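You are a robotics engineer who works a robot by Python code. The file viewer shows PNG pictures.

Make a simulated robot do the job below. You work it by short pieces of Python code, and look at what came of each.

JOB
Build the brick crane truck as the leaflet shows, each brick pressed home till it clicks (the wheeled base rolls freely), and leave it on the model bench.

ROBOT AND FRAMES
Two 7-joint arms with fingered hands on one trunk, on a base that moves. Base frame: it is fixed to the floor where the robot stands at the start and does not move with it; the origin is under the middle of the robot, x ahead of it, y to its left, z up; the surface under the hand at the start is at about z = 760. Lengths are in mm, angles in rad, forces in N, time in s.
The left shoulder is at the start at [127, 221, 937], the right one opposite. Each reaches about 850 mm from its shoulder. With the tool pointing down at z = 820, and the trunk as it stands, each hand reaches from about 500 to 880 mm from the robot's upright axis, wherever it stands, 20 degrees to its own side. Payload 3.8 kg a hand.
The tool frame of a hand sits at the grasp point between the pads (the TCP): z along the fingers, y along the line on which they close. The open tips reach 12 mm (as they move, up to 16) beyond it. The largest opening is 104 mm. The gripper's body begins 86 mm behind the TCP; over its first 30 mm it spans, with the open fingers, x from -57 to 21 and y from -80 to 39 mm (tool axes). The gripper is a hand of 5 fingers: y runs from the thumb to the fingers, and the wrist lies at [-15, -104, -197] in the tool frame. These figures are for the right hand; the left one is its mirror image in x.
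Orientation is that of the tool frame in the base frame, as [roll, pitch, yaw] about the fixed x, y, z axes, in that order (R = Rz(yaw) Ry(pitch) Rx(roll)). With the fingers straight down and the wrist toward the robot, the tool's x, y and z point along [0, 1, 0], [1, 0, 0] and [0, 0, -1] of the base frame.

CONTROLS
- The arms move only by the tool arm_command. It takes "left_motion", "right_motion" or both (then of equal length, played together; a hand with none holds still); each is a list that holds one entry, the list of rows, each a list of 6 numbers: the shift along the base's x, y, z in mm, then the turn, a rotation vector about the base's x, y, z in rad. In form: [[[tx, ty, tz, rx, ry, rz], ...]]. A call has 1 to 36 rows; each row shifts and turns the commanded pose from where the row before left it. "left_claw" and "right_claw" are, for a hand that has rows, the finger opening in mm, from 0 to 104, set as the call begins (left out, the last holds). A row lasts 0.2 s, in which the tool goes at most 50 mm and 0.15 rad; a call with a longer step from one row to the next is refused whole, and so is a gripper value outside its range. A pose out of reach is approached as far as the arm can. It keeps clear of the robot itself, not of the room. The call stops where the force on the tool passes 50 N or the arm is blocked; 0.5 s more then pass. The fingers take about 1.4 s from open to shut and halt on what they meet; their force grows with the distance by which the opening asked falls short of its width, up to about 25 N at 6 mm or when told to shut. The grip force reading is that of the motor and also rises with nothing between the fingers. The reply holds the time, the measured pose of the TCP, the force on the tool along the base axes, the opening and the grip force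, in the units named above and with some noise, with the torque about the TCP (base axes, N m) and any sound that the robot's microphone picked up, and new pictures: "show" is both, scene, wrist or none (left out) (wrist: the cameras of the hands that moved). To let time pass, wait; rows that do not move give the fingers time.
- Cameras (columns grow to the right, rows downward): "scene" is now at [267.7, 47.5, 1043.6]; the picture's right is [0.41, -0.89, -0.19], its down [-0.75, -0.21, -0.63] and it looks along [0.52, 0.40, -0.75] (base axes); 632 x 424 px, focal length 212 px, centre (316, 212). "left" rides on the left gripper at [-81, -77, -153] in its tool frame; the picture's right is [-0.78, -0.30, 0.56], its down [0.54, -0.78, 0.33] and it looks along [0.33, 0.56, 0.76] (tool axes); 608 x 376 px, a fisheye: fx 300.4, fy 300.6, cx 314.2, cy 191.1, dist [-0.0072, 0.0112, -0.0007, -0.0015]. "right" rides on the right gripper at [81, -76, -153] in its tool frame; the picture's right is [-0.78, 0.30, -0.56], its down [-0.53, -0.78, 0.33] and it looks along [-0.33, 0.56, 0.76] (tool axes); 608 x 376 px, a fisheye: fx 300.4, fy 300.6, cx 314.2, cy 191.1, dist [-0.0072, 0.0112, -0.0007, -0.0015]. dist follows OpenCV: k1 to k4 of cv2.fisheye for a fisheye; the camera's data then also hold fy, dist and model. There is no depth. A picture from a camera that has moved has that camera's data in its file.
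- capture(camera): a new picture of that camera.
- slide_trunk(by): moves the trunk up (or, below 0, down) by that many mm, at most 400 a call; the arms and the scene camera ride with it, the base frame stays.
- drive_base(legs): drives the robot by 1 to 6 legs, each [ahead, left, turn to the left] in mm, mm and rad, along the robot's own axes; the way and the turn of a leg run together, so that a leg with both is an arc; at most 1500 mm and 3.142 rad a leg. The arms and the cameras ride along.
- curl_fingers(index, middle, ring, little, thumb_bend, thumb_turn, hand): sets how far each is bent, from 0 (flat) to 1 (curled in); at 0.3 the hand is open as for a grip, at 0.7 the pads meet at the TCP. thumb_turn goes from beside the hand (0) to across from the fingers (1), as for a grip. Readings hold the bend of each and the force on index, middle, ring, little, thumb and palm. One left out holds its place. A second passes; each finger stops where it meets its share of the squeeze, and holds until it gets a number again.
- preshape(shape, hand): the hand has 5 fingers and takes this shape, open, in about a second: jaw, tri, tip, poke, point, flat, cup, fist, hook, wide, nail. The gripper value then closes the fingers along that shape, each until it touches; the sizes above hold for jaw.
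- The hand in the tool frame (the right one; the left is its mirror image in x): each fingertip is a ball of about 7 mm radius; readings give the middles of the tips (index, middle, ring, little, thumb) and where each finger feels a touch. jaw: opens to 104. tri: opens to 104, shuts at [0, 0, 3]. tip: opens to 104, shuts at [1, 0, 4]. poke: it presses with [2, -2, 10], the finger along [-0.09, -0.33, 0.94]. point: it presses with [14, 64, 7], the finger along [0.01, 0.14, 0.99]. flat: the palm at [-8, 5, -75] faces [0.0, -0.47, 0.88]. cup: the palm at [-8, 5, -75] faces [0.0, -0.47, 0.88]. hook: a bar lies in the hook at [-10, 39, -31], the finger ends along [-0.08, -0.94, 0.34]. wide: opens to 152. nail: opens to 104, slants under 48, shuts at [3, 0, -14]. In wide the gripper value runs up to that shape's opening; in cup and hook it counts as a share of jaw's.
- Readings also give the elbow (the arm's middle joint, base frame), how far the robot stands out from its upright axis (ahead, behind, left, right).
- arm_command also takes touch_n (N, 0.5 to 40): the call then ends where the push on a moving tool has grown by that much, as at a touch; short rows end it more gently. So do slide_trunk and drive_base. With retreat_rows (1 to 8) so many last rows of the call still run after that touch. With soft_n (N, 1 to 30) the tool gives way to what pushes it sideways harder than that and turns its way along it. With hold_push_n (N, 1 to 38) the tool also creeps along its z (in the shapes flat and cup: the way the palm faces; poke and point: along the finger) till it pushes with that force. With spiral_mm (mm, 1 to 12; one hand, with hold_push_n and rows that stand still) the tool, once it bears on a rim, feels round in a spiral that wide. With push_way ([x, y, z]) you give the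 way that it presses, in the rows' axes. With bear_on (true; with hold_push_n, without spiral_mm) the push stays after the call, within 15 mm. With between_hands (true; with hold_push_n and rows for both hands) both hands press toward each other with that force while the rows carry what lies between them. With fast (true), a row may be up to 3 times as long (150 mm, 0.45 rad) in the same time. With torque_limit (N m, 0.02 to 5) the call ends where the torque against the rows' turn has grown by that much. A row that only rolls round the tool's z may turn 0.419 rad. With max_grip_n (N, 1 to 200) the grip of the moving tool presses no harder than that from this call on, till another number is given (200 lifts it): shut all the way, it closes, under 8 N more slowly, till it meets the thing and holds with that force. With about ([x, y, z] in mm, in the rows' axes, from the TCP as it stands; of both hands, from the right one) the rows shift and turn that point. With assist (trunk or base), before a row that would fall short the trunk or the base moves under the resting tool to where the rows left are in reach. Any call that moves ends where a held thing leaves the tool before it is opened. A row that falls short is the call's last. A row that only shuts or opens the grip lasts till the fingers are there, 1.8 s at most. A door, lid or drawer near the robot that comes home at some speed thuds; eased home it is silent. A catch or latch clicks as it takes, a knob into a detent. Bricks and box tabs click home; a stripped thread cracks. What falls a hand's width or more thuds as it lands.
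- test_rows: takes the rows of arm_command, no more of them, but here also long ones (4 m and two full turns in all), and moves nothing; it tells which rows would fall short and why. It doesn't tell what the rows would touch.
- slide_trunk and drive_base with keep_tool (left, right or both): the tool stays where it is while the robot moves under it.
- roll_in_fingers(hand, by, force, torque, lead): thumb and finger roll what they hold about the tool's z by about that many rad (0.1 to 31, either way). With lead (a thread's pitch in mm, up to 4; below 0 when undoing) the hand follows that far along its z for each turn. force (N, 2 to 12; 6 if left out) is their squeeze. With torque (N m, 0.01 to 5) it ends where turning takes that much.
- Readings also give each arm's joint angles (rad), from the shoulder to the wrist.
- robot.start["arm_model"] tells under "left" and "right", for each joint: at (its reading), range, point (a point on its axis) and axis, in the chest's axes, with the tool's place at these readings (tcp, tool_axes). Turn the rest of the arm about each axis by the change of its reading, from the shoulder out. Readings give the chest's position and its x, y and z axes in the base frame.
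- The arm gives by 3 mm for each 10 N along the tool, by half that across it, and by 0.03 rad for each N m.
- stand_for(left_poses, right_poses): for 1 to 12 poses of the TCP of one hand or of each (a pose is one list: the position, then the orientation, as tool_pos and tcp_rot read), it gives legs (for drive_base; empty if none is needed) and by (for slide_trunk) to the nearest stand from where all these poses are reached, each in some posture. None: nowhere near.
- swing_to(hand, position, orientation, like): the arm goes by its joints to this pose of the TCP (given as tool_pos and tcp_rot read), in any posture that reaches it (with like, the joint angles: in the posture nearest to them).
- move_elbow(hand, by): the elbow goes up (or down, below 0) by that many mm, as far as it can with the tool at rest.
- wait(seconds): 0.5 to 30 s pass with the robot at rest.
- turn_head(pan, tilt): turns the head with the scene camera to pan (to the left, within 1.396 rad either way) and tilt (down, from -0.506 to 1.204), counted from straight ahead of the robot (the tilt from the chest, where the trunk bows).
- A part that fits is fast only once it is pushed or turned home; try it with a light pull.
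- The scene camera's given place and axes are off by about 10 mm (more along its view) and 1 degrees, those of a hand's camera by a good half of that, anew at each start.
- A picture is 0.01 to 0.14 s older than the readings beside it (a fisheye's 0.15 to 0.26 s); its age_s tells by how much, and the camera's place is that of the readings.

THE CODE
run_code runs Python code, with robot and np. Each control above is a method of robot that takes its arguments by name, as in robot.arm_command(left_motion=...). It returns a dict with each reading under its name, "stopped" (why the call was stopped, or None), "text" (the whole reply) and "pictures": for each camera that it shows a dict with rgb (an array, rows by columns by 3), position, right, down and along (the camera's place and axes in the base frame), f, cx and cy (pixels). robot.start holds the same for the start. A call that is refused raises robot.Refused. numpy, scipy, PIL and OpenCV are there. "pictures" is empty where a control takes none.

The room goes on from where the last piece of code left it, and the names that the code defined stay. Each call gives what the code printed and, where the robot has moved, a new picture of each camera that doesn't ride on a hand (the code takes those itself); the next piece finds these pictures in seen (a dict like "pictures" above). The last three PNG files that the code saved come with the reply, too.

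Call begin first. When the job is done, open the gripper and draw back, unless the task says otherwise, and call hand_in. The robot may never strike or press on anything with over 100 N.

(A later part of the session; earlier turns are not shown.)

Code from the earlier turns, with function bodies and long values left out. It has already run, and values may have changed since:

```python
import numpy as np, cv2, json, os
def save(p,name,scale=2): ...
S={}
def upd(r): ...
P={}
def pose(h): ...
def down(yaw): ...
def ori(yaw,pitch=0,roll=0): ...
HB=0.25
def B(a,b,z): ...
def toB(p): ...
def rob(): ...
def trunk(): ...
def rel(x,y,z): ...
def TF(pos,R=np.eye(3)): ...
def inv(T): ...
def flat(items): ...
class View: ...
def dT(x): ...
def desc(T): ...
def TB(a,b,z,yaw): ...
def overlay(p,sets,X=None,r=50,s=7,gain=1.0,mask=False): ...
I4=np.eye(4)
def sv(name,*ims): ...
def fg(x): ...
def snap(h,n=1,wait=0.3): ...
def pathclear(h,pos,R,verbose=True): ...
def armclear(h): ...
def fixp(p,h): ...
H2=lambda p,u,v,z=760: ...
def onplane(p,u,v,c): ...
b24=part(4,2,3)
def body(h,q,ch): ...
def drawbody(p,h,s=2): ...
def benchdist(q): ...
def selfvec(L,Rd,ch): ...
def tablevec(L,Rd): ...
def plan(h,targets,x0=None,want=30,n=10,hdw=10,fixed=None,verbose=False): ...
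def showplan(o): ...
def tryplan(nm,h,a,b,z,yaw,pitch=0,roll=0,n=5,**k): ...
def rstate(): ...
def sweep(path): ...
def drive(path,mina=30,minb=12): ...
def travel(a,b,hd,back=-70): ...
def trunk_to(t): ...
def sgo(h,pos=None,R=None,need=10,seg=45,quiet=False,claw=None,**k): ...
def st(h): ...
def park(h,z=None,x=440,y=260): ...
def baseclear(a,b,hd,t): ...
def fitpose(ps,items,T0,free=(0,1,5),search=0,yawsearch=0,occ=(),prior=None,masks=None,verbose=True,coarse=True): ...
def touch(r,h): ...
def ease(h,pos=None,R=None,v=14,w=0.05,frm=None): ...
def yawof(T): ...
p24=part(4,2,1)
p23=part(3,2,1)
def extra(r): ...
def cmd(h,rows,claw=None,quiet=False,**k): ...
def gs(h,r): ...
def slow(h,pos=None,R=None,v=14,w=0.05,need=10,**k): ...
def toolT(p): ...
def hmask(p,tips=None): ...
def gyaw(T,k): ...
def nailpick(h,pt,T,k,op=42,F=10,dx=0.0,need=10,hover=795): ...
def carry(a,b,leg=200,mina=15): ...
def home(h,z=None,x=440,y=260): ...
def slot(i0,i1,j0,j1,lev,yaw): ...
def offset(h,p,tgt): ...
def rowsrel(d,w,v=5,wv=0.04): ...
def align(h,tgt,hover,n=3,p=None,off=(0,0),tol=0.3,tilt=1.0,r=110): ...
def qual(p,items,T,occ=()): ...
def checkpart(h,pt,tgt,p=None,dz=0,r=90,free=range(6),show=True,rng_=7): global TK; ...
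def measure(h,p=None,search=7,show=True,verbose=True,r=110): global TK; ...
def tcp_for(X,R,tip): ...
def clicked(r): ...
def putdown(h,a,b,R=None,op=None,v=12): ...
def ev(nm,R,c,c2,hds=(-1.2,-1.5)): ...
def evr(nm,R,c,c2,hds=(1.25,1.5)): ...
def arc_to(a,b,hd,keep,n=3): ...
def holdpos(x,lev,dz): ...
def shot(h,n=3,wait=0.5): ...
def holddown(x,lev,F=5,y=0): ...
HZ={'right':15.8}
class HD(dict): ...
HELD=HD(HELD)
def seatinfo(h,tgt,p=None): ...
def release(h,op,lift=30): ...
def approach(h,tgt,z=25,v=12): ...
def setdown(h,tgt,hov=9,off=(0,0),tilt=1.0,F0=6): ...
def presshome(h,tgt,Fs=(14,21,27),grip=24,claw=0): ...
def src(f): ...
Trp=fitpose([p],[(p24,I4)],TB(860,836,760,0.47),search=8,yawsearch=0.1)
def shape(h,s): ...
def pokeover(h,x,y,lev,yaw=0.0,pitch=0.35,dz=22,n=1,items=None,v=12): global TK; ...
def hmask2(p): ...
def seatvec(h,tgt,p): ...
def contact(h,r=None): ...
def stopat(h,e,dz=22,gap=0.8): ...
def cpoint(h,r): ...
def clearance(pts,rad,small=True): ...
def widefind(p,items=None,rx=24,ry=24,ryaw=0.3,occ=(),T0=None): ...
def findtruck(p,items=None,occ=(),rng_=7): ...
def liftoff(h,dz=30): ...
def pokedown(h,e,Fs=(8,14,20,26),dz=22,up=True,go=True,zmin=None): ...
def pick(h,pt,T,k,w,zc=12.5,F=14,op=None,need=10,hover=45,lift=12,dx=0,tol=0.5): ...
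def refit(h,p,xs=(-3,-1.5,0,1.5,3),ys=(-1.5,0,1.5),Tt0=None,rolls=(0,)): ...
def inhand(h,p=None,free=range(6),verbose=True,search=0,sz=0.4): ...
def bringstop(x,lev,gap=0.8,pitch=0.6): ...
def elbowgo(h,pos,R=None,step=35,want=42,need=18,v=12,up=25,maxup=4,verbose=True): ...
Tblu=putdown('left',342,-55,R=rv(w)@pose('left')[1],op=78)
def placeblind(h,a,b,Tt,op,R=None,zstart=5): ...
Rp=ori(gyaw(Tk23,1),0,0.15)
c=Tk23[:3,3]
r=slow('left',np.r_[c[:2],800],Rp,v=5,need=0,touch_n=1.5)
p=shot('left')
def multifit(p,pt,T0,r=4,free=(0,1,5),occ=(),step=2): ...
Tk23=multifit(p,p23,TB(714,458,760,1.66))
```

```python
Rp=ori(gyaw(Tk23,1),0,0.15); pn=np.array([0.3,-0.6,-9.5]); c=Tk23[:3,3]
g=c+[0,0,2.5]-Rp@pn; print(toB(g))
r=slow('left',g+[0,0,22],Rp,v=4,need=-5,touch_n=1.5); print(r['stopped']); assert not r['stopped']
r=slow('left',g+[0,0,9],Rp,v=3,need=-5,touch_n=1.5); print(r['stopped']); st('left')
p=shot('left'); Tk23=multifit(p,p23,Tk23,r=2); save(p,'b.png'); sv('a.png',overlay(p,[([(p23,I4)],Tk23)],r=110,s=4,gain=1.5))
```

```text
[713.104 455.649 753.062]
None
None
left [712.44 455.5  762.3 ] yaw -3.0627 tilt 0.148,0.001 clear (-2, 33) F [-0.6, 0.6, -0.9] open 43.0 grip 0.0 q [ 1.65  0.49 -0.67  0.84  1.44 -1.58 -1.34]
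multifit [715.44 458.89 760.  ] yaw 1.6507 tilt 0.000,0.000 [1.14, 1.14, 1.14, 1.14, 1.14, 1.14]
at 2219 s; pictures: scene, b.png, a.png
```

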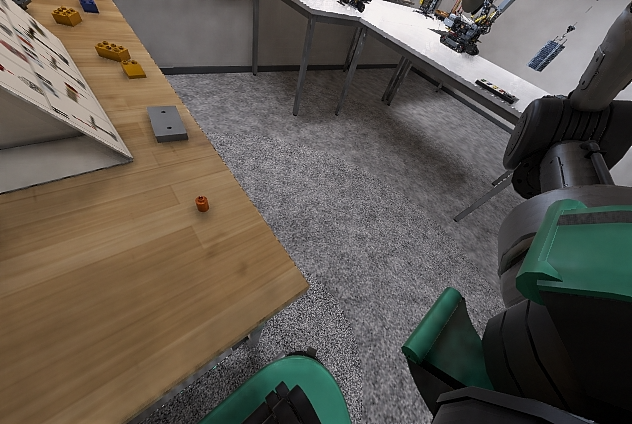

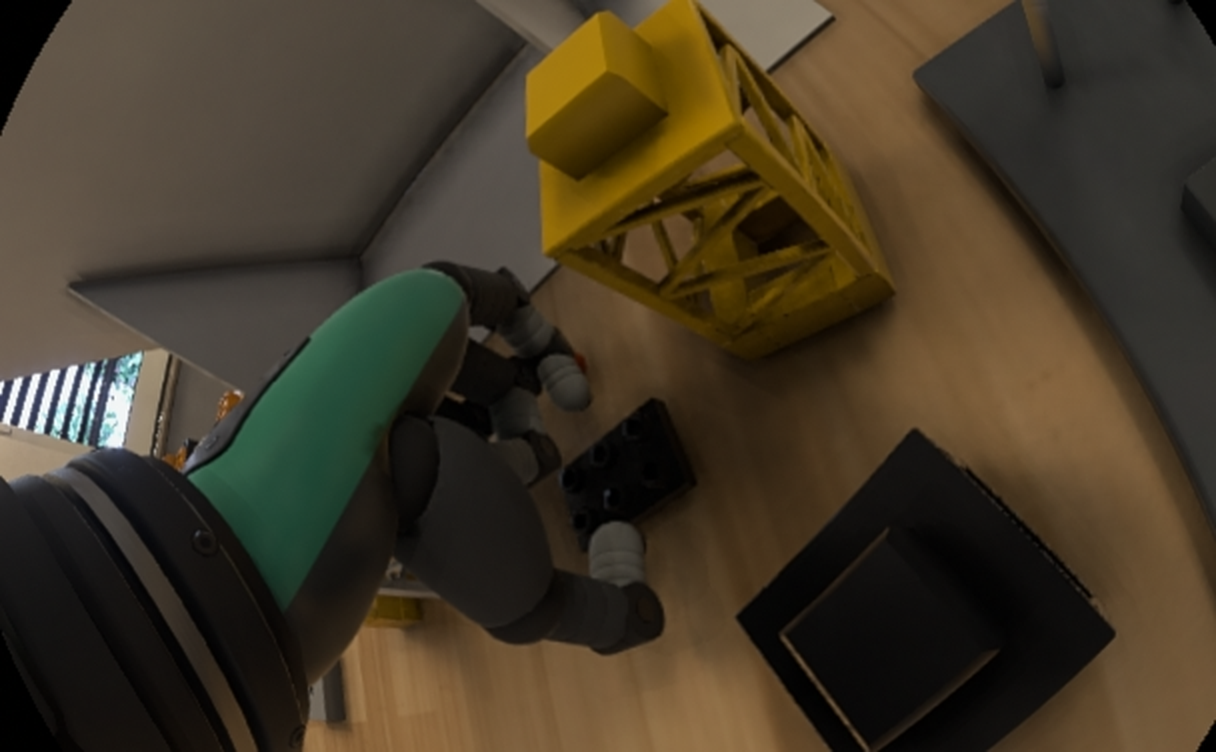

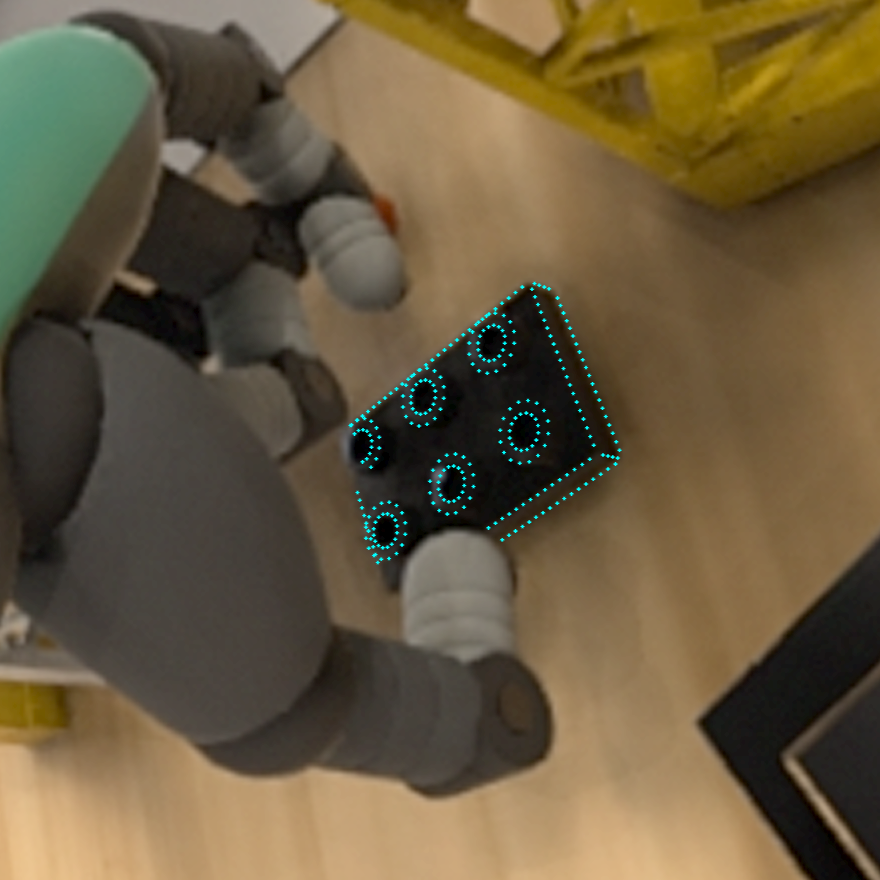

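```python
h='left'; d=Tk23[:3,3]+[0,0,2.5]-(p['tool'][0]+p['tool'][1]@pn); print(toB(d).round(2))
cmd(h,[[d[0]/2,d[1]/2,-2.5,0,0,0]]*2,quiet=True)
cmd(h,[[0]*6]*7,hold_push_n=3,push_way=[0,0,-1])
cmd(h,[[0]*6]*8,claw=0,max_grip_n=10,hold_push_n=3,push_way=[0,0,-1])
p0_=shot(h); T=multifit(p0_,p23,Tk23,r=2); HELD[h]=(p23,inv(toolT(p0_))@T); HZ.pop(h,None)
cmd(h,[[0,0,1,0,0,0]]*2+[[0,0,2,0,0,0]]*3+[[0]*6]*2)
p,Th=inhand(h); sv('a.png',overlay(p,[([(p23,I4)],Th)],r=100,s=4,gain=1.6))
```

```text
[ 2.83  2.11 -8.79]
t2221.7 [713.  457.1 754.2] F[-0.36,0.06,1.79] M[-0.02,0.1,-0.01] open 42.4 ff[4.3,0.1,0.0] touch [[-4.6,24.1,-7.4],-,-] 
t2224.3 [716.3 458.  753.9] F[0.94,0.37,3.55] M[0.02,-0.05,-0.03] open 27.2 ff[9.0,0.1,9.4] touch [[0.4,15.4,-10.3],-,[0.3,-16.8,-9.1]] 
multifit [717.32 458.44 760.  ] yaw 1.6376 tilt 0.000,0.000 [1.13, 1.13, 1.13, 1.13, 1.13, 1.13]
t2226.5 [715.1 457.2 761.7] F[-0.04,-0.03,-0.36] M[-0.01,0.01,0.0] open 26.5 ff[7.5,0.0,7.5] touch [[0.8,14.8,-8.5],-,[0.4,-16.5,-8.6]] 
in hand [ 0.72 -1.95 -6.24] change [-0.18 -0.37  0.01] [0.009 0.093 0.004] q 1.08 | world [716.42 457.84 767.8 ] yaw 1.6415 tilt 0.011,0.092
at 2227 s; pictures: scene, a.png
```

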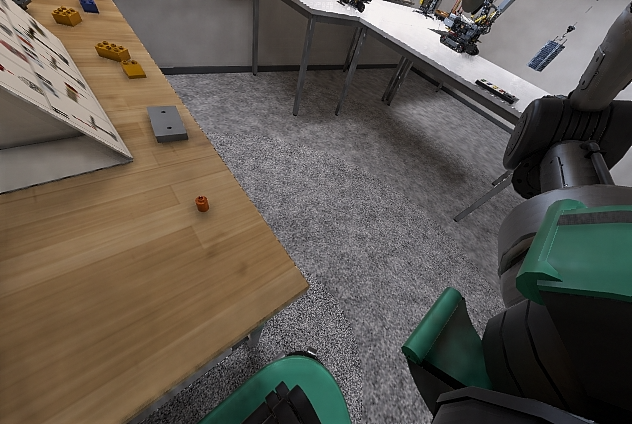

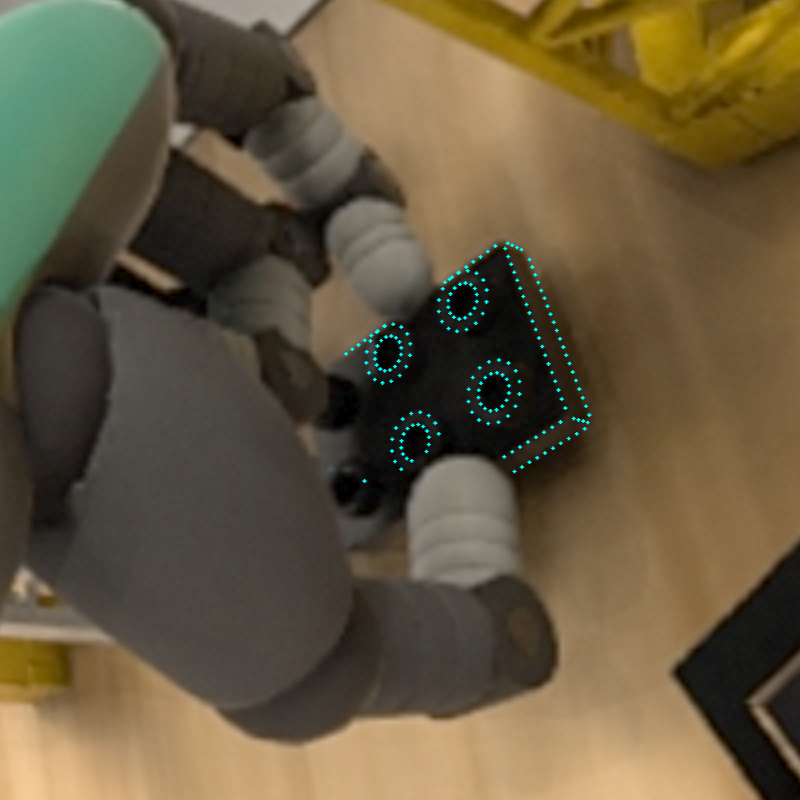

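```python
slow('left',B(718,458,810),Rp,v=6,need=-5); slow('left',B(730,460,865),Rp,v=8,need=5); p,Th=inhand('left')
elbowgo('left',B(790,460,880),ori(HB-1.9,0,0.15),step=60,v=12,want=20,verbose=False); st('left'); p,Th=inhand('left')
arc_to(374,1190,-1.58,'left',n=2)
elbowgo('left',B(830,655,885),ori(HB-1.6,0,0.15),step=60,v=12,want=20,verbose=False); st('left'); p,Th=inhand('left')
sv('a.png',overlay(p,[([(p23,I4)],Th)],r=100,s=4,gain=1.6))
```

```text
in hand [ 0.22 -1.97 -6.23] change [ 0.5  -0.02 -0.03] [-0.04   0.016  0.017] q 1.37 | world [730.62 462.66 871.03] yaw 1.6592 tilt -0.028,0.107
left [790.23 461.44 881.4 ] yaw -1.9047 tilt 0.148,0.001 clear (44, 5) F [0.2, 0.3, 0.8] open 25.3 grip 4.2 q [ 1.68  0.74 -0.66  1.35  0.98 -1.53 -0.05]
in hand [ 1.75 -3.18 -6.22] change [-1.54 -1.2   0.02] [0.012 0.423 0.029] q 1.48 | world [792.51 463.99 887.69] yaw 2.8381 tilt -0.008,0.530
[ 435.36 1189.26   -1.58   60.  ] [791. 459. 882.]  [] (71, 35) (408, 31)
[ 369.88 1185.85   -1.59   60.  ] [789. 459. 883.]  [] (71, 35) (460, 31)
left [829.21 656.15 886.9 ] yaw -1.5970 tilt 0.154,-0.002 clear (65, 5) F [-0.5, 0.3, -0.7] open 25.2 grip 4.9 q [ 1.16  1.8  -0.47  1.94  1.54 -1.18  0.23]
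in hand [ 1.42 -3.14 -6.21] change [0.31 0.03 0.12] [0.009 0.014 0.003] q 1.48 | world [830.52 657.29 892.82] yaw -3.1320 tilt 0.005,0.549
at 2256 s; pictures: scene, a.png
```

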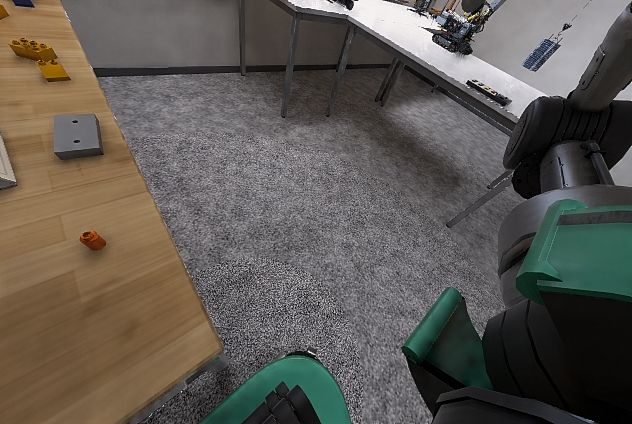

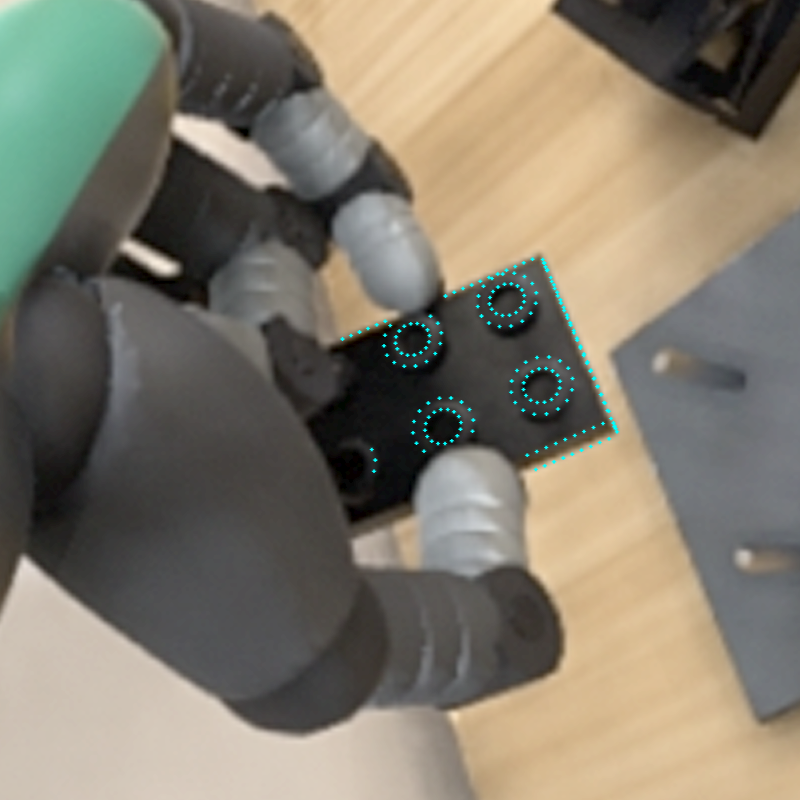

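```python
carry(374,1262); slow('left',B(790,790,860),v=8); slow('left',B(750,795,805),v=8); st('left'); p,Th=inhand('left')
print(sweep([(-10,1262,-1.58)]))
carry(-10,1262,leg=200); st('left'); p,Th=inhand('left')
```

```text
Traceback (most recent call last):
  File "code236", line 1, in <module>
    carry(374,1262); slow('left',B(790,790,860),v=8); slow('left',B(750,795,805),v=8); st('left'); p,Th=inhand('left')
    ~~~~~^^^^^^^^^^
  File "code74", line 11, in carry
    if mb<10 or ma<mina: raise RuntimeError(f'sweep {mb} {ma}')
                         ^^^^^^^^^^^^^^^^^^^^^^^^^^^^^^^^^^^^^^
RuntimeError: sweep 69 -99
at 2256 s; pictures: none, as the robot has not moved
```

```python
print(toB(np.array(S['left_elbow'])),sweep([(250,1186,-1.58),(250,1265,-1.58)]))
carry(250,1190); carry(250,1268); st('left')
slow('left',B(700,790,860),v=8); slow('left',B(695,795,805),v=8); st('left'); p,Th=inhand('left')
print(sweep([(-80,1268,-1.58)]))
carry(-80,1268,leg=200); st('left'); p,Th=inhand('left')
```

```text
[ 878.58  1073.818 1008.   ] (65, 24)
stand [ 256.16 1190.33   -1.58   60.  ]
stand [ 243.   1266.55   -1.59   60.  ]
left [704.22 735.33 886.3 ] yaw -1.5969 tilt 0.151,-0.001 clear (29, 5) F [-0.7, -0.5, 0.3] open 25.2 grip 4.6 q [ 1.16  1.8  -0.46  1.94  1.54 -1.19  0.23]
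left [695.21 795.84 804.8 ] yaw -1.5989 tilt 0.151,-0.001 clear (53, 5) F [-0.4, 0.3, 0.6] open 26.3 grip 4.7 q [ 1.26  2.1  -0.88  2.22  1.53 -0.81  0.31]
in hand [ 2.73 -2.19 -6.23] change [-1.18  1.   -0.48] [ 0.005  0.035 -0.035] q 1.37 | world [696.84 798.06 811.2 ] yaw 3.1090 tilt -0.014,0.583
(143, 58)
stand [ -75.24 1264.73   -1.58   60.  ]
left [372.52 793.61 803.5 ] yaw -1.5957 tilt 0.153,0.001 clear (162, 32) F [-0.1, -0.1, 0.6] open 25.5 grip 5.0 q [ 1.26  2.1  -0.88  2.22  1.53 -0.81  0.31]
in hand [ 1.88 -3.19 -6.22] change [ 0.78 -1.01  0.34] [-0.018  0.039  0.054] q 1.56 | world [373.5  796.92 810.53] yaw -3.1082 tilt 0.005,0.624
at 2270 s; pictures: scene
```

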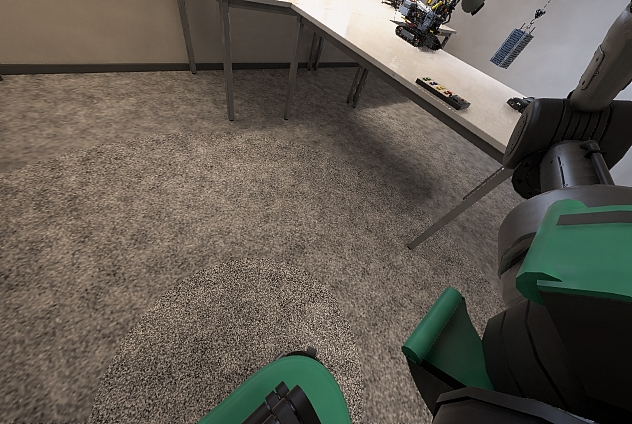

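```python
slow('left',B(375,800,775),ori(HB-1.6,0,0.25),v=5)
r=cmd('left',[[0,0,-1.2,0,0,0]]*20,touch_n=2.5)
p=shot('left'); save(p,'b.png')
print(toB(pose('left')[0]))
if pose('left')[0][2]<757:
    cmd('left',[[0]*6]*6,claw=44); HELD.pop('left'); slow('left',pose('left')[0]+[0,0,45],v=8)
    p=shot('left'); Tk23=fitpose([p],[(p23,I4)],TB(377,802,760,0.0),search=8,yawsearch=0.2); sv('a.png',overlay(p,[([(p23,I4)],Tk23)],r=100,s=4,gain=1.4))
```

```text
t2275.5 [374.1 800.1 762.3] F[-0.4,-0.5,0.9] M[0.06,0.03,-0.02] open 25.2 ff[9.7,0.0,7.0] touch [[1.0,14.8,-8.3],-,[1.2,-15.9,-6.8]] TOUCHSTOP
[374.277 800.075 762.5  ]
at 2276 s; pictures: scene, b.png
```

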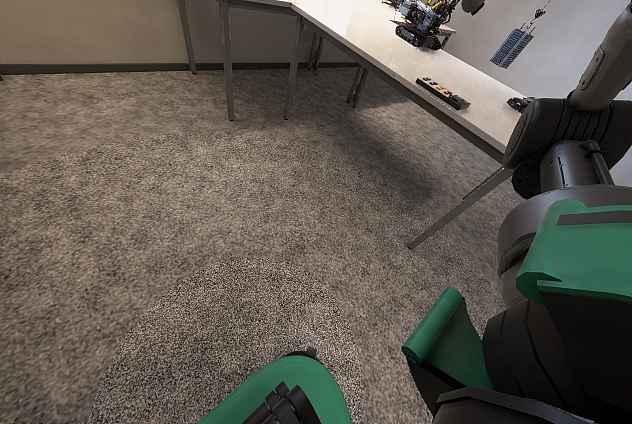

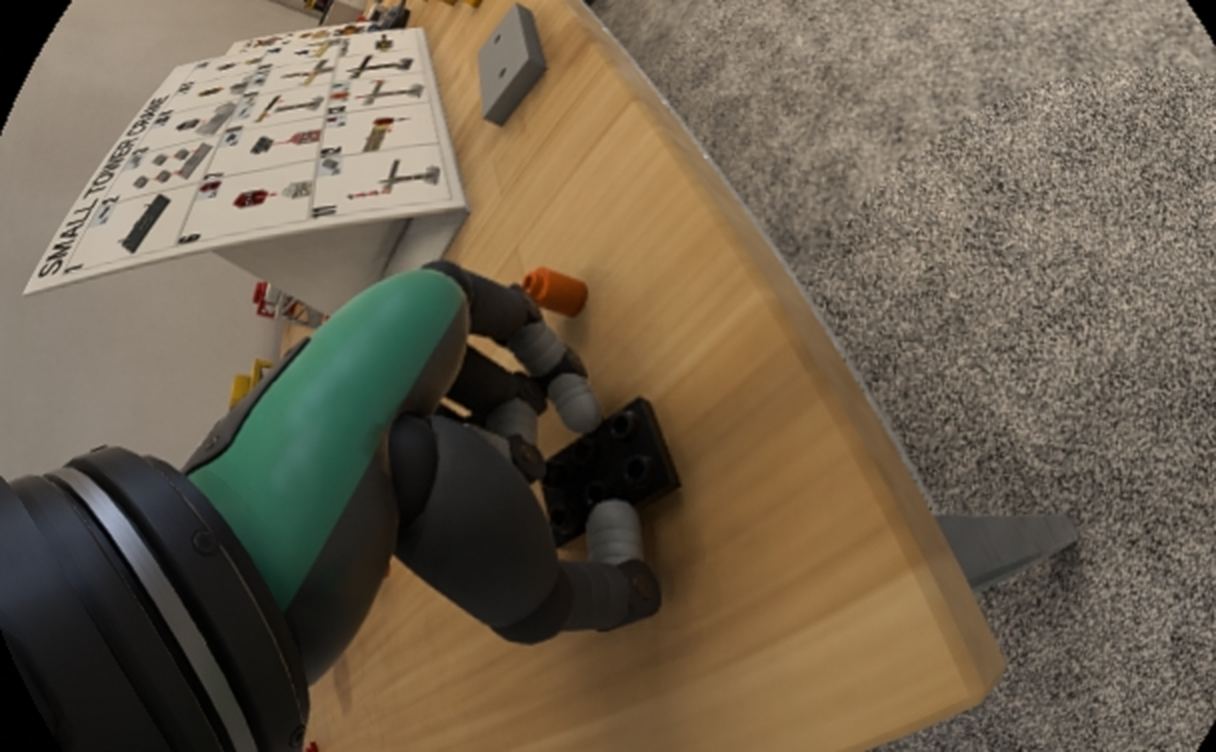

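```python
for i in range(3):
    r=cmd('left',[[0]*6]*8,hold_push_n=3,push_way=[0,0,-1])
    if pose('left')[0][2]<755.5: break
cmd('left',[[0]*6]*6,claw=44); HELD.pop('left'); slow('left',pose('left')[0]+[0,0,45],v=8)
p=shot('left'); Tk23=fitpose([p],[(p23,I4)],TB(377,802,760,0.0),search=8,yawsearch=0.2); sv('a.png',overlay(p,[([(p23,I4)],Tk23)],r=100,s=4,gain=1.4))
```

```text
t2277.8 [375.  801.6 759.2] F[0.74,-0.16,1.49] M[0.01,0.05,0.0] open 25.3 ff[13.9,0.0,10.3] touch [[1.2,15.5,-7.7],-,[0.2,-17.2,-7.9]] 
t2279.6 [375.2 799.6 757.5] F[0.34,-0.06,2.32] M[0.02,0.06,-0.01] open 25.3 ff[13.0,0.0,12.7] touch [[0.8,14.4,-8.0],-,[-0.2,-16.4,-8.6]] 
t2281.5 [375.  799.6 757.4] F[0.34,0.34,2.81] M[0.06,0.05,0.0] open 25.4 ff[13.0,0.0,12.8] touch [[0.4,14.6,-8.4],-,[0.0,-17.4,-8.2]] 
t2283.7 [374.6 802.2 756.3] F[0.02,0.16,0.85] M[0.02,0.01,0.01] open 43.7 ff[0.0,0.0,0.0] touchNone 
fit [373.87 801.91 760.  ] yaw -0.0550 tilt 0.000,0.000 q [1.36] n [354]
at 2286 s; pictures: scene, a.png
```

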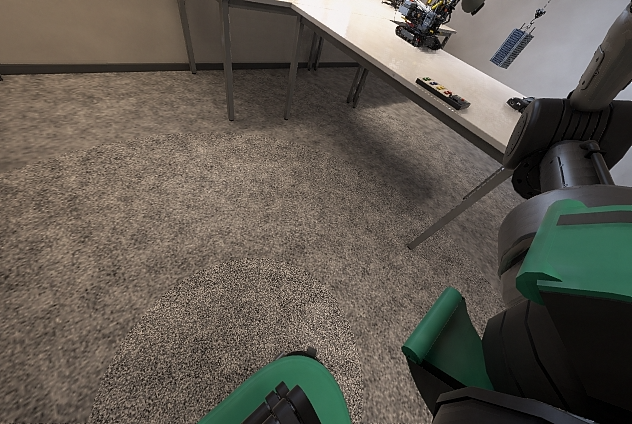

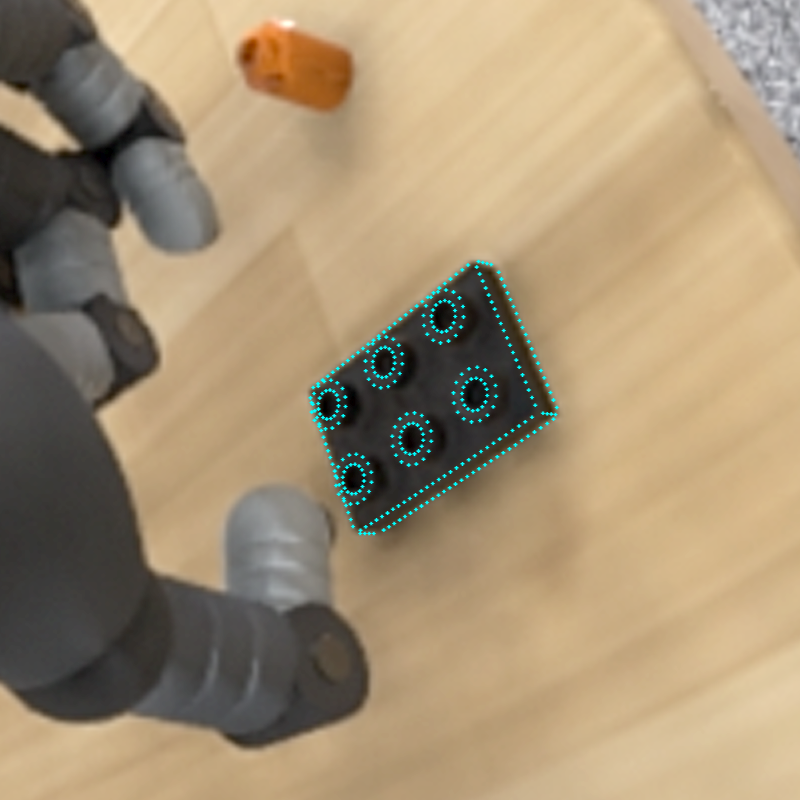

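```python
slow('left',B(380,800,900),ori(HB-1.5,0,0.0),v=14); st('left')
R_=down(gyaw(Trp,-1))
for t in (60,130):
    o=plan('left',[(np.r_[Trp[:2,3],753],R_),(np.r_[Trp[:2,3],850],R_)],n=8,hdw=1,want=50,fixed={3:t,0:20}); [showplan(x) for x in o[:3]]
```

```text
left [379.   799.59 900.8 ] yaw -1.4938 tilt 0.010,0.003 clear (183, 32) F [0.4, 0.8, -0.2] open 43.6 grip 0.0 q [ 1.32  2.11 -0.67  2.07  1.85 -1.06  0.25]
  cost 0 err 0.0 clear [(67, 27), (67, 27)] base 24 stand [  20.   1083.3    -1.37   60.  ] q [ 0.2   1.23  0.87  0.99  1.26 -1.33 -0.59]
  cost 0 err 0.0 clear [(67, 27), (67, 27)] base 22 stand [ 20.   933.96  -0.74  60.  ] q [ 1.99  1.1  -1.6   0.96  1.93 -1.01 -0.6 ]
  cost 1 err 0.0 clear [(67, 27), (67, 27)] base 23 stand [ 20.   926.61  -0.7   60.  ] q [ 1.44  0.83 -0.41  0.93  1.19 -1.35 -0.62]
  cost 1 err 0.1 clear [(67, 27), (67, 27)] base 22 stand [ 20.   990.55  -1.   130.  ] q [ 1.81  1.23 -1.88  0.82  2.25 -0.79 -0.77]
  cost 1 err 0.1 clear [(67, 27), (67, 27)] base 22 stand [ 20.   978.31  -0.94 130.  ] q [ 1.14  1.04 -0.54  0.79  1.45 -1.08 -0.69]
  cost 2 err 0.1 clear [(67, 27), (67, 27)] base 22 stand [ 20.   972.21  -0.91 130.  ] q [ 1.14  0.97 -0.41  0.77  1.32 -1.13 -0.71]
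at 2289 s; pictures: scene
```

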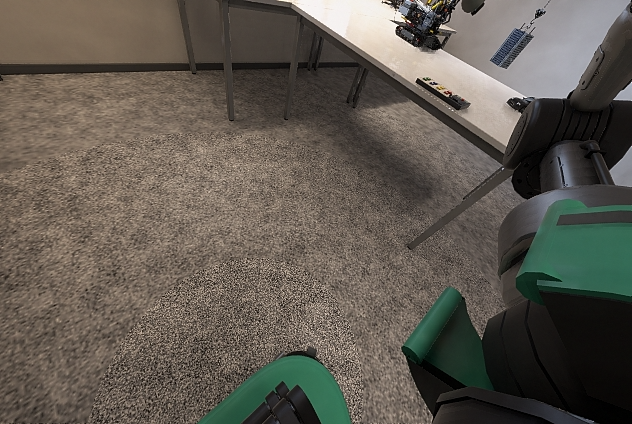

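```python
print(baseclear(110,1170,HB-0.9,60).min(), baseclear(110,1170,HB-0.9,110).min())
slow('left',B(520,800,900),ori(HB-1.3,0,0.0),v=16)
arc_to(110,1170,-0.9,'left',n=3); st('left')
elbowgo('left',np.r_[Trp[:2,3],840],R_,step=90,v=18,want=20)
p=shot('left'); Trp=fitpose([p],[(p24,I4)],Trp,search=4); sv('a.png',overlay(p,[([(p24,I4)],Trp)],r=100,s=4,gain=1.4))
```

```text
123.49285726881311 123.49285726881311
[ -13.67 1232.6    -1.36   60.  ] [518. 798. 900.]  [] (144, 31) (696, 31)
[  49.92 1204.39   -1.12   60.  ] [521. 800. 899.]  [] (147, 31) (534, 31)
[ 112.5  1166.94   -0.9    60.  ] [520. 799. 900.]  [] (146, 31) (382, 31)
left [520.45 798.56 899.6 ] yaw -1.3038 tilt 0.000,0.003 clear (146, 31) F [0.6, -0.1, 0.7] open 43.6 grip 0.1 q [ 1.6   0.63 -0.67  2.06  1.09 -1.82  0.65]
[607. 807. 885.] (145, 5) [ 640. 1169.  884.] [ 1.56  0.8  -0.66  1.93  1.13 -1.68  0.48] 60
[694. 819. 870.] (123, 31) [ 640. 1191.  882.] [ 1.52  0.87 -0.61  1.75  1.13 -1.58  0.3 ] 60
[786. 826. 856.] (126, 31) [ 642. 1191.  889.] [ 1.55  0.88 -0.63  1.48  1.12 -1.48  0.1 ] 60
[863. 835. 839.] (68, 27) [ 642. 1170.  896.] [ 1.63  0.81 -0.63  1.13  1.09 -1.4  -0.11] 60
fit [863.94 834.43 760.  ] yaw 0.4800 tilt 0.000,0.000 q [1.3] n [448]
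at 2308 s; pictures: scene, a.png
```

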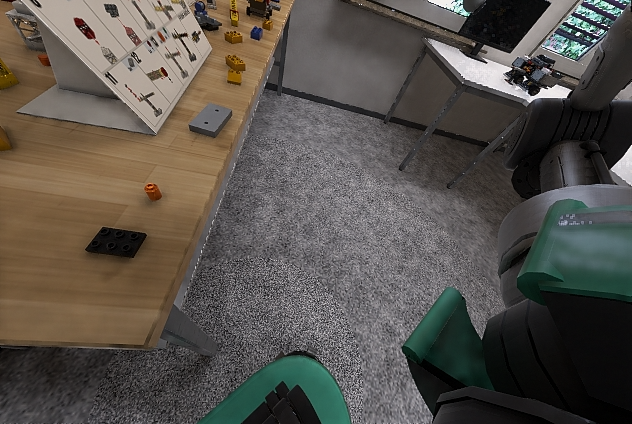

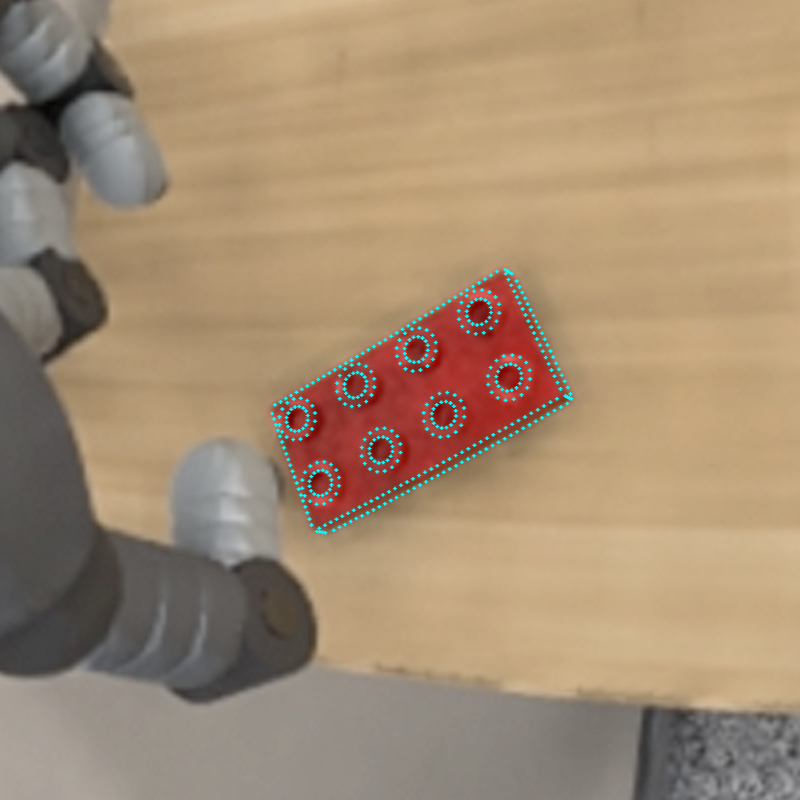

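```python
HZ.pop('left',None)
Th=nailpick('left',p24,Trp,-1,dx=1.0); st('left')
slow('left',B(855,830,805),v=8); slow('left',B(700,815,810),v=10); p,Th=inhand('left')
print(sweep([(-240,1167,-0.9),(-240,460,-0.9)]),toB(np.array(S['left_elbow'])))
```

```text
fit [863.22 834.77 760.  ] yaw 0.4804 tilt 0.000,0.000 q [1.28] n [371]
fit [864.91 834.33 760.  ] yaw 0.4813 tilt 0.000,0.000 q [1.06] n [326]
offset [1.3  0.97 5.6 ]
t2314.6 [863.8 833.7 753.3] F[0.2,0.02,1.32] M[-0.05,-0.04,0.03] open 42.2 ff[3.0,0.0,0.2] touch [[-5.2,25.4,-7.3],-,-] 
t2316.7 [864.2 834.7 753.7] F[0.14,-0.24,3.14] M[0.05,0.04,-0.03] open 26.8 ff[11.6,0.0,11.2] touch [[-0.2,14.9,-10.4],-,[1.0,-17.3,-9.0]] 
t2318.2 [865.7 833.4 759.1] F[0.34,-0.54,-0.01] M[-0.01,-0.02,-0.06] open 26.3 ff[8.4,0.0,8.4] touch [[1.0,15.4,-9.7],-,[0.4,-16.2,-9.0]] 
in hand [-0.07 -1.91 -6.48] change [-1.08  1.91 -0.01] [-0.025 -0.101  0.008] q 1.14 | world [864.24 834.79 765.73] yaw 0.4908 tilt -0.025,-0.101
left [865.58 833.36 758.9 ] yaw -1.0848 tilt 0.001,0.004 clear (68, 27) F [0.7, -0.1, -0.3] open 26.3 grip 10.0 q [ 1.46  0.83 -0.62  1.18  1.07 -1.26 -0.1 ]
in hand [ 0.4  -2.06 -6.46] change [ 0.47  0.15 -0.06] [ 0.01  -0.037 -0.029] q 1.42 | world [700.35 818.17 818.36] yaw 0.4629 tilt -0.013,-0.137
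(115, 37) [ 636.093 1204.988  857.1  ]
at 2326 s; pictures: scene, a.png
```

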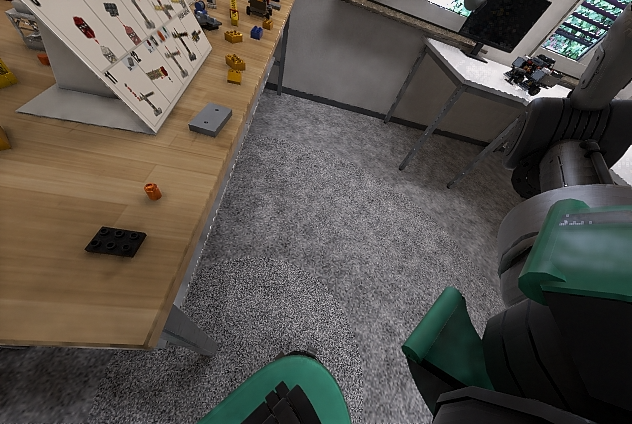

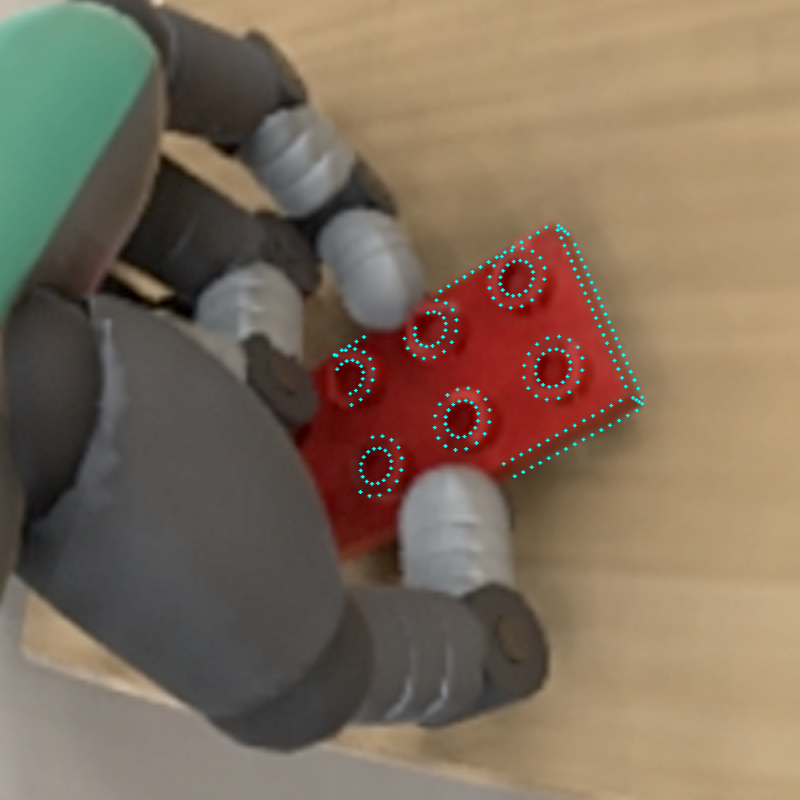

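```python
r=upd(robot.slide_trunk(by=80,keep_tool='left')); print(r['stopped'],trunk(),toB(np.array(S['left_elbow']))); st('left')
print(sweep([(-240,1167,-0.9),(-240,460,-0.9)]))
carry(-240,1167); p,Th=inhand('left'); carry(-240,470,leg=360); st('left'); p,Th=inhand('left'); save(p,'b.png')
```

```text
None 140.0 [ 600.157 1225.93   933.8  ]
left [701.21 816.91 812.1 ] yaw -1.0868 tilt 0.000,0.011 clear (85, 31) F [0.6, 1.0, 0.1] open 26.3 grip 9.3 q [ 1.15  0.85 -0.75  1.65  0.92 -1.25  0.38]
(115, 50)
stand [-244.09 1168.93   -0.9   137.  ]
in hand [-0.19 -2.27 -6.43] change [-0.59  0.2   0.06] [ 0.056 -0.068  0.017] q 1.53 | world [351.82 817.2  817.26] yaw 0.4791 tilt 0.045,-0.206
stand [-237.74  468.69   -0.91  137.  ]
left [356.76 118.73 810.1 ] yaw -1.0858 tilt -0.003,0.009 clear (73, 33) F [0.9, 0.1, -0.1] open 25.7 grip 9.7 q [ 1.15  0.85 -0.75  1.65  0.92 -1.25  0.38]
in hand [ 0.55 -2.34 -6.44] change [ 0.72  0.06 -0.14] [-0.051 -0.03  -0.007] q 1.61 | world [356.15 120.23 817.18] yaw 0.4680 tilt -0.004,-0.235
at 2340 s; pictures: scene, b.png
```

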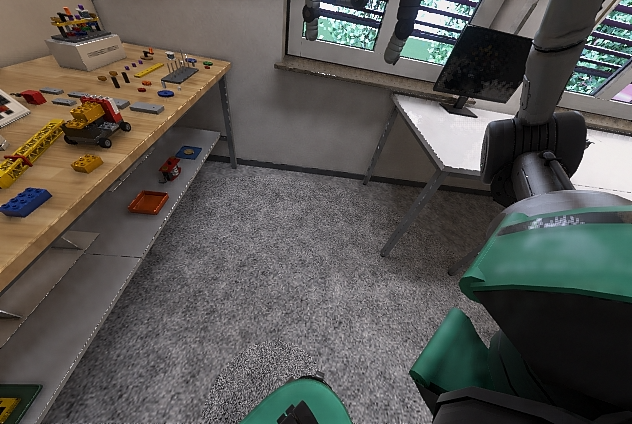

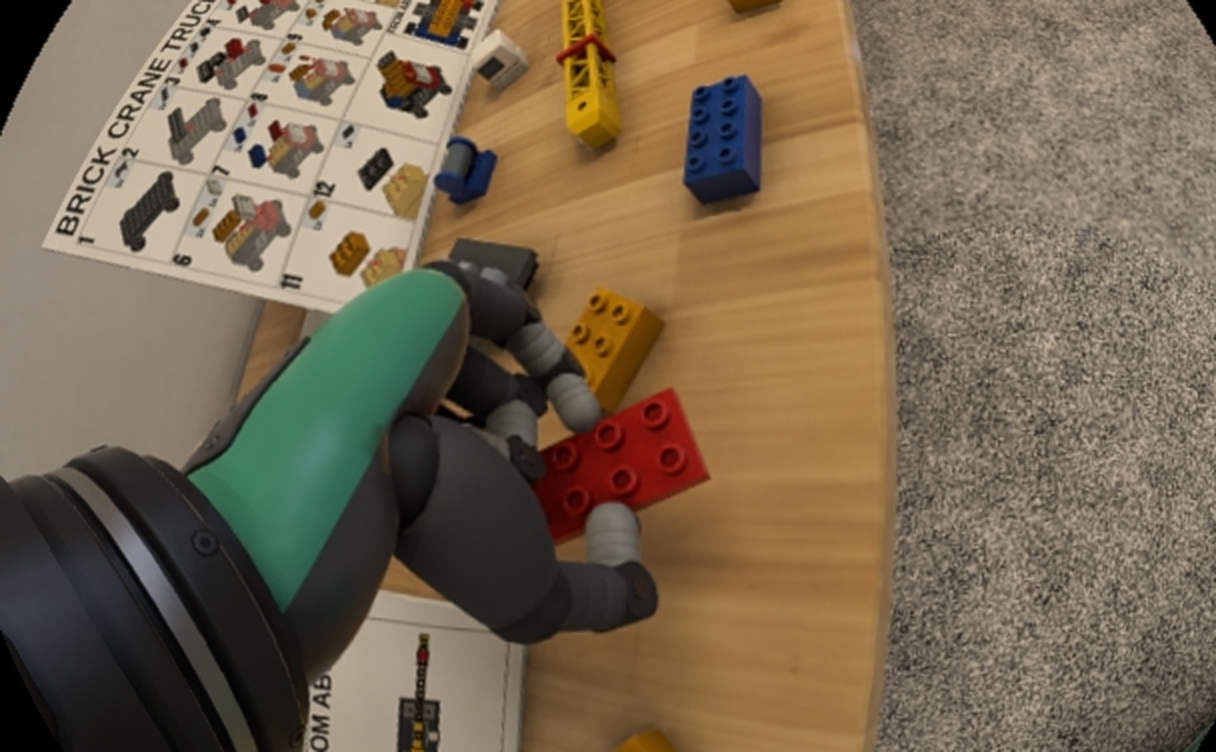

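```python
def layplate(h,a,b,R,pt,yaw0):
    slow(h,B(a,b,790),R,v=8); slow(h,B(a,b,768),R,v=5)
    cmd(h,[[0,0,-1.2,0,0,0]]*16,touch_n=2.5)
    cmd(h,[[0]*6]*7,hold_push_n=2.5,push_way=[0,0,-1])
    cmd(h,[[0]*6]*6,claw=44,quiet=True); HELD.pop(h); slow(h,pose(h)[0]+[0,0,45],v=8)
    p=shot(h); T=fitpose([p],[(pt,I4)],TB(a,b,760,yaw0),search=6,yawsearch=0.15); sv('a.png',overlay(p,[([(pt,I4)],T)],r=100,s=4,gain=1.4)); return T
Trp=layplate('left',338,135,down(HB-1.4),p24,0.15)
slow('left',B(335,120,900),down(HB-1.0),v=14); shape('left','poke')
slow('left',rel(440,260,1080),down(rob()[1]-0.4),v=25,w=0.08); home('left',z=1120,x=380,y=290)
travel(-195,60,0.0,back=-230); shape('right','tri'); cmd('right',[[0]*6]*3,claw=78,quiet=True); st('right')
```

```text
t2347.2 [337.6 135.3 754.5] F[0.4,0.4,0.7] M[0.0,0.02,-0.03] open 26.1 ff[11.0,0.1,11.6] touch [[0.8,15.3,-9.0],-,[1.5,-15.4,-8.3]] TOUCHSTOP
t2348.8 [337.6 137.  754.2] F[-0.17,-0.04,2.46] M[0.0,0.01,-0.06] open 26.4 ff[10.0,0.0,10.3] touch [[0.0,14.8,-9.6],-,[0.5,-16.1,-9.5]] 
fit [337.74 137.22 760.  ] yaw 0.1323 tilt 0.000,0.000 q [1.59] n [381]
left [ 226.42  349.96 1120.1 ] yaw -1.3018 tilt 0.005,0.002 clear (232, 5) F [0.8, -0.2, 0.8] open 0.0 grip 0.0 q [ 1.68  1.38 -0.43  2.11  1.84 -1.82  0.4 ]
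stand [-196.93   59.78    0.01  141.  ] sweep 186 243
right [ 190.58 -228.97 1126.  ] yaw 0.4112 tilt -0.001,0.001 clear (471, 5) F [0.1, 0.5, -0.4] open 80.3 grip 0.1 q [ 1.52  1.21 -0.2   2.08  1.74 -1.97  0.42]
at 2373 s; pictures: scene, a.png
```

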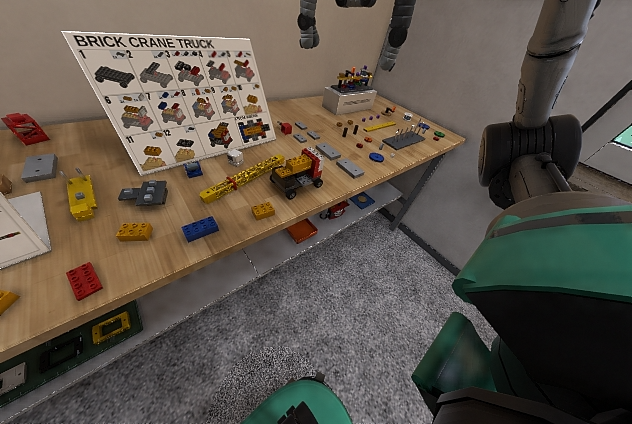

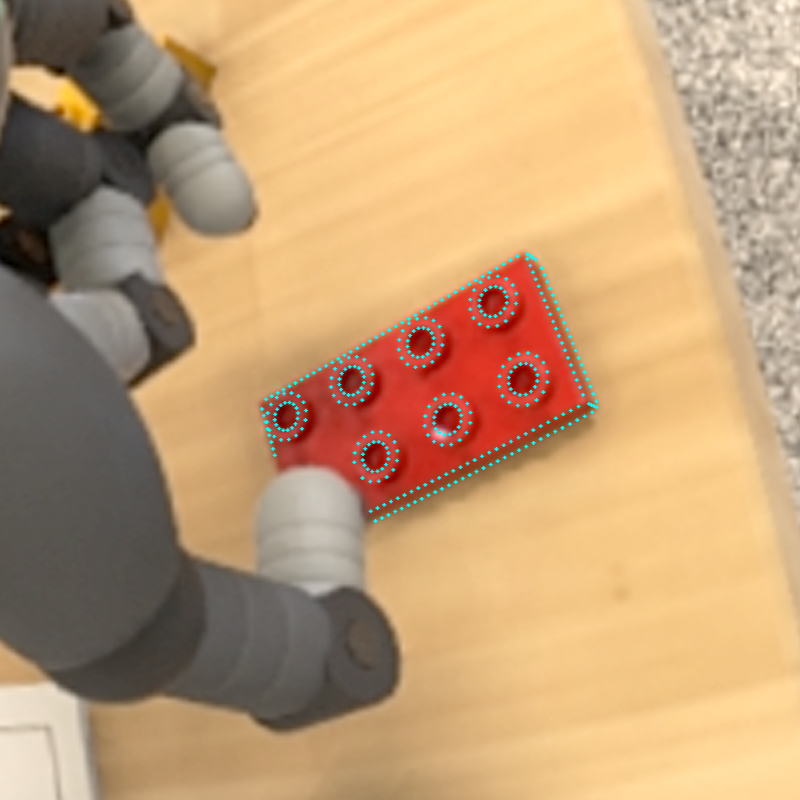

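```python
slow('right',B(330,-120,950),down(HB+1.1),v=25,w=0.08); st('right')
slow('right',np.r_[Tblu[:2,3],850],down(gyaw(Tblu,0)),v=18,w=0.08)
Th=pick('right',b24,Tblu,0,64,zc=12.5,op=78); st('right')
slow('right',B(350,-70,862),v=8); slow('right',B(360,-75,862),down(HB+0.0),w=0.05)
carry(-197,-135); st('right')
tgt=slot(0,1,0,3,5,np.pi/2)
p=measure('right',search=14)
```

```text
right [ 329.51 -121.4   948.9 ] yaw 1.0972 tilt -0.002,0.003 clear (288, 33) F [-0.8, 0.6, -0.6] open 80.5 grip 0.0 q [ 1.28  0.91 -0.59  1.85  1.58 -1.55 -0.31]
fit [342.58 -54.94 760.  ] yaw 1.5336 tilt 0.000,0.000 q [1.54] n [453]
  grip err (tool axes) [-0.35 -0.75 -0.4 ]
t2385.8 [340.7 -54.9 776.1] F[-0.02,0.23,0.07] M[0.0,0.0,-0.02] open 56.6 ff[6.1,8.0,14.1] touch [[8.8,30.5,4.3],[-8.9,29.8,3.2],[0.5,-32.9,3.3]] 
in hand [ 0.18 -1.14 15.89] change [0.25 0.58 0.01] [ 0.018 -0.003 -0.012] q 1.39 | world [341.33 -55.16 771.59] yaw 1.5216 tilt 0.018,-0.003
right [341.64 -54.1  787.  ] yaw 1.5294 tilt 0.001,-0.003 clear (171, 33) F [-0.1, 0.5, 1.2] open 56.2 grip 13.9 q [ 1.11  0.7  -0.77  1.63  1.53 -1.42 -0.85]
stand [-194.64 -140.2     0.    140.  ]
right [ 359.46 -270.85  863.5 ] yaw 0.0102 tilt -0.007,0.004 clear (233, 31) F [-0.1, 0.4, 0.3] open 56.1 grip 14.0 q [ 1.2   0.74 -0.83  2.05  0.71 -1.65  0.92]
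in hand [-0.57 -1.38 15.87] change [-0.23 -0.76  0.04] [-0.016 -0.006  0.003] q 1.39 | world [ 357.63 -272.86  847.8 ] yaw 0.0021 tilt -0.005,-0.003
truck [ 367.23 -348.83  791.94] yaw -1.5686 tilt 0.000,0.000 q 0.96
at 2401 s; pictures: scene, a.png
```

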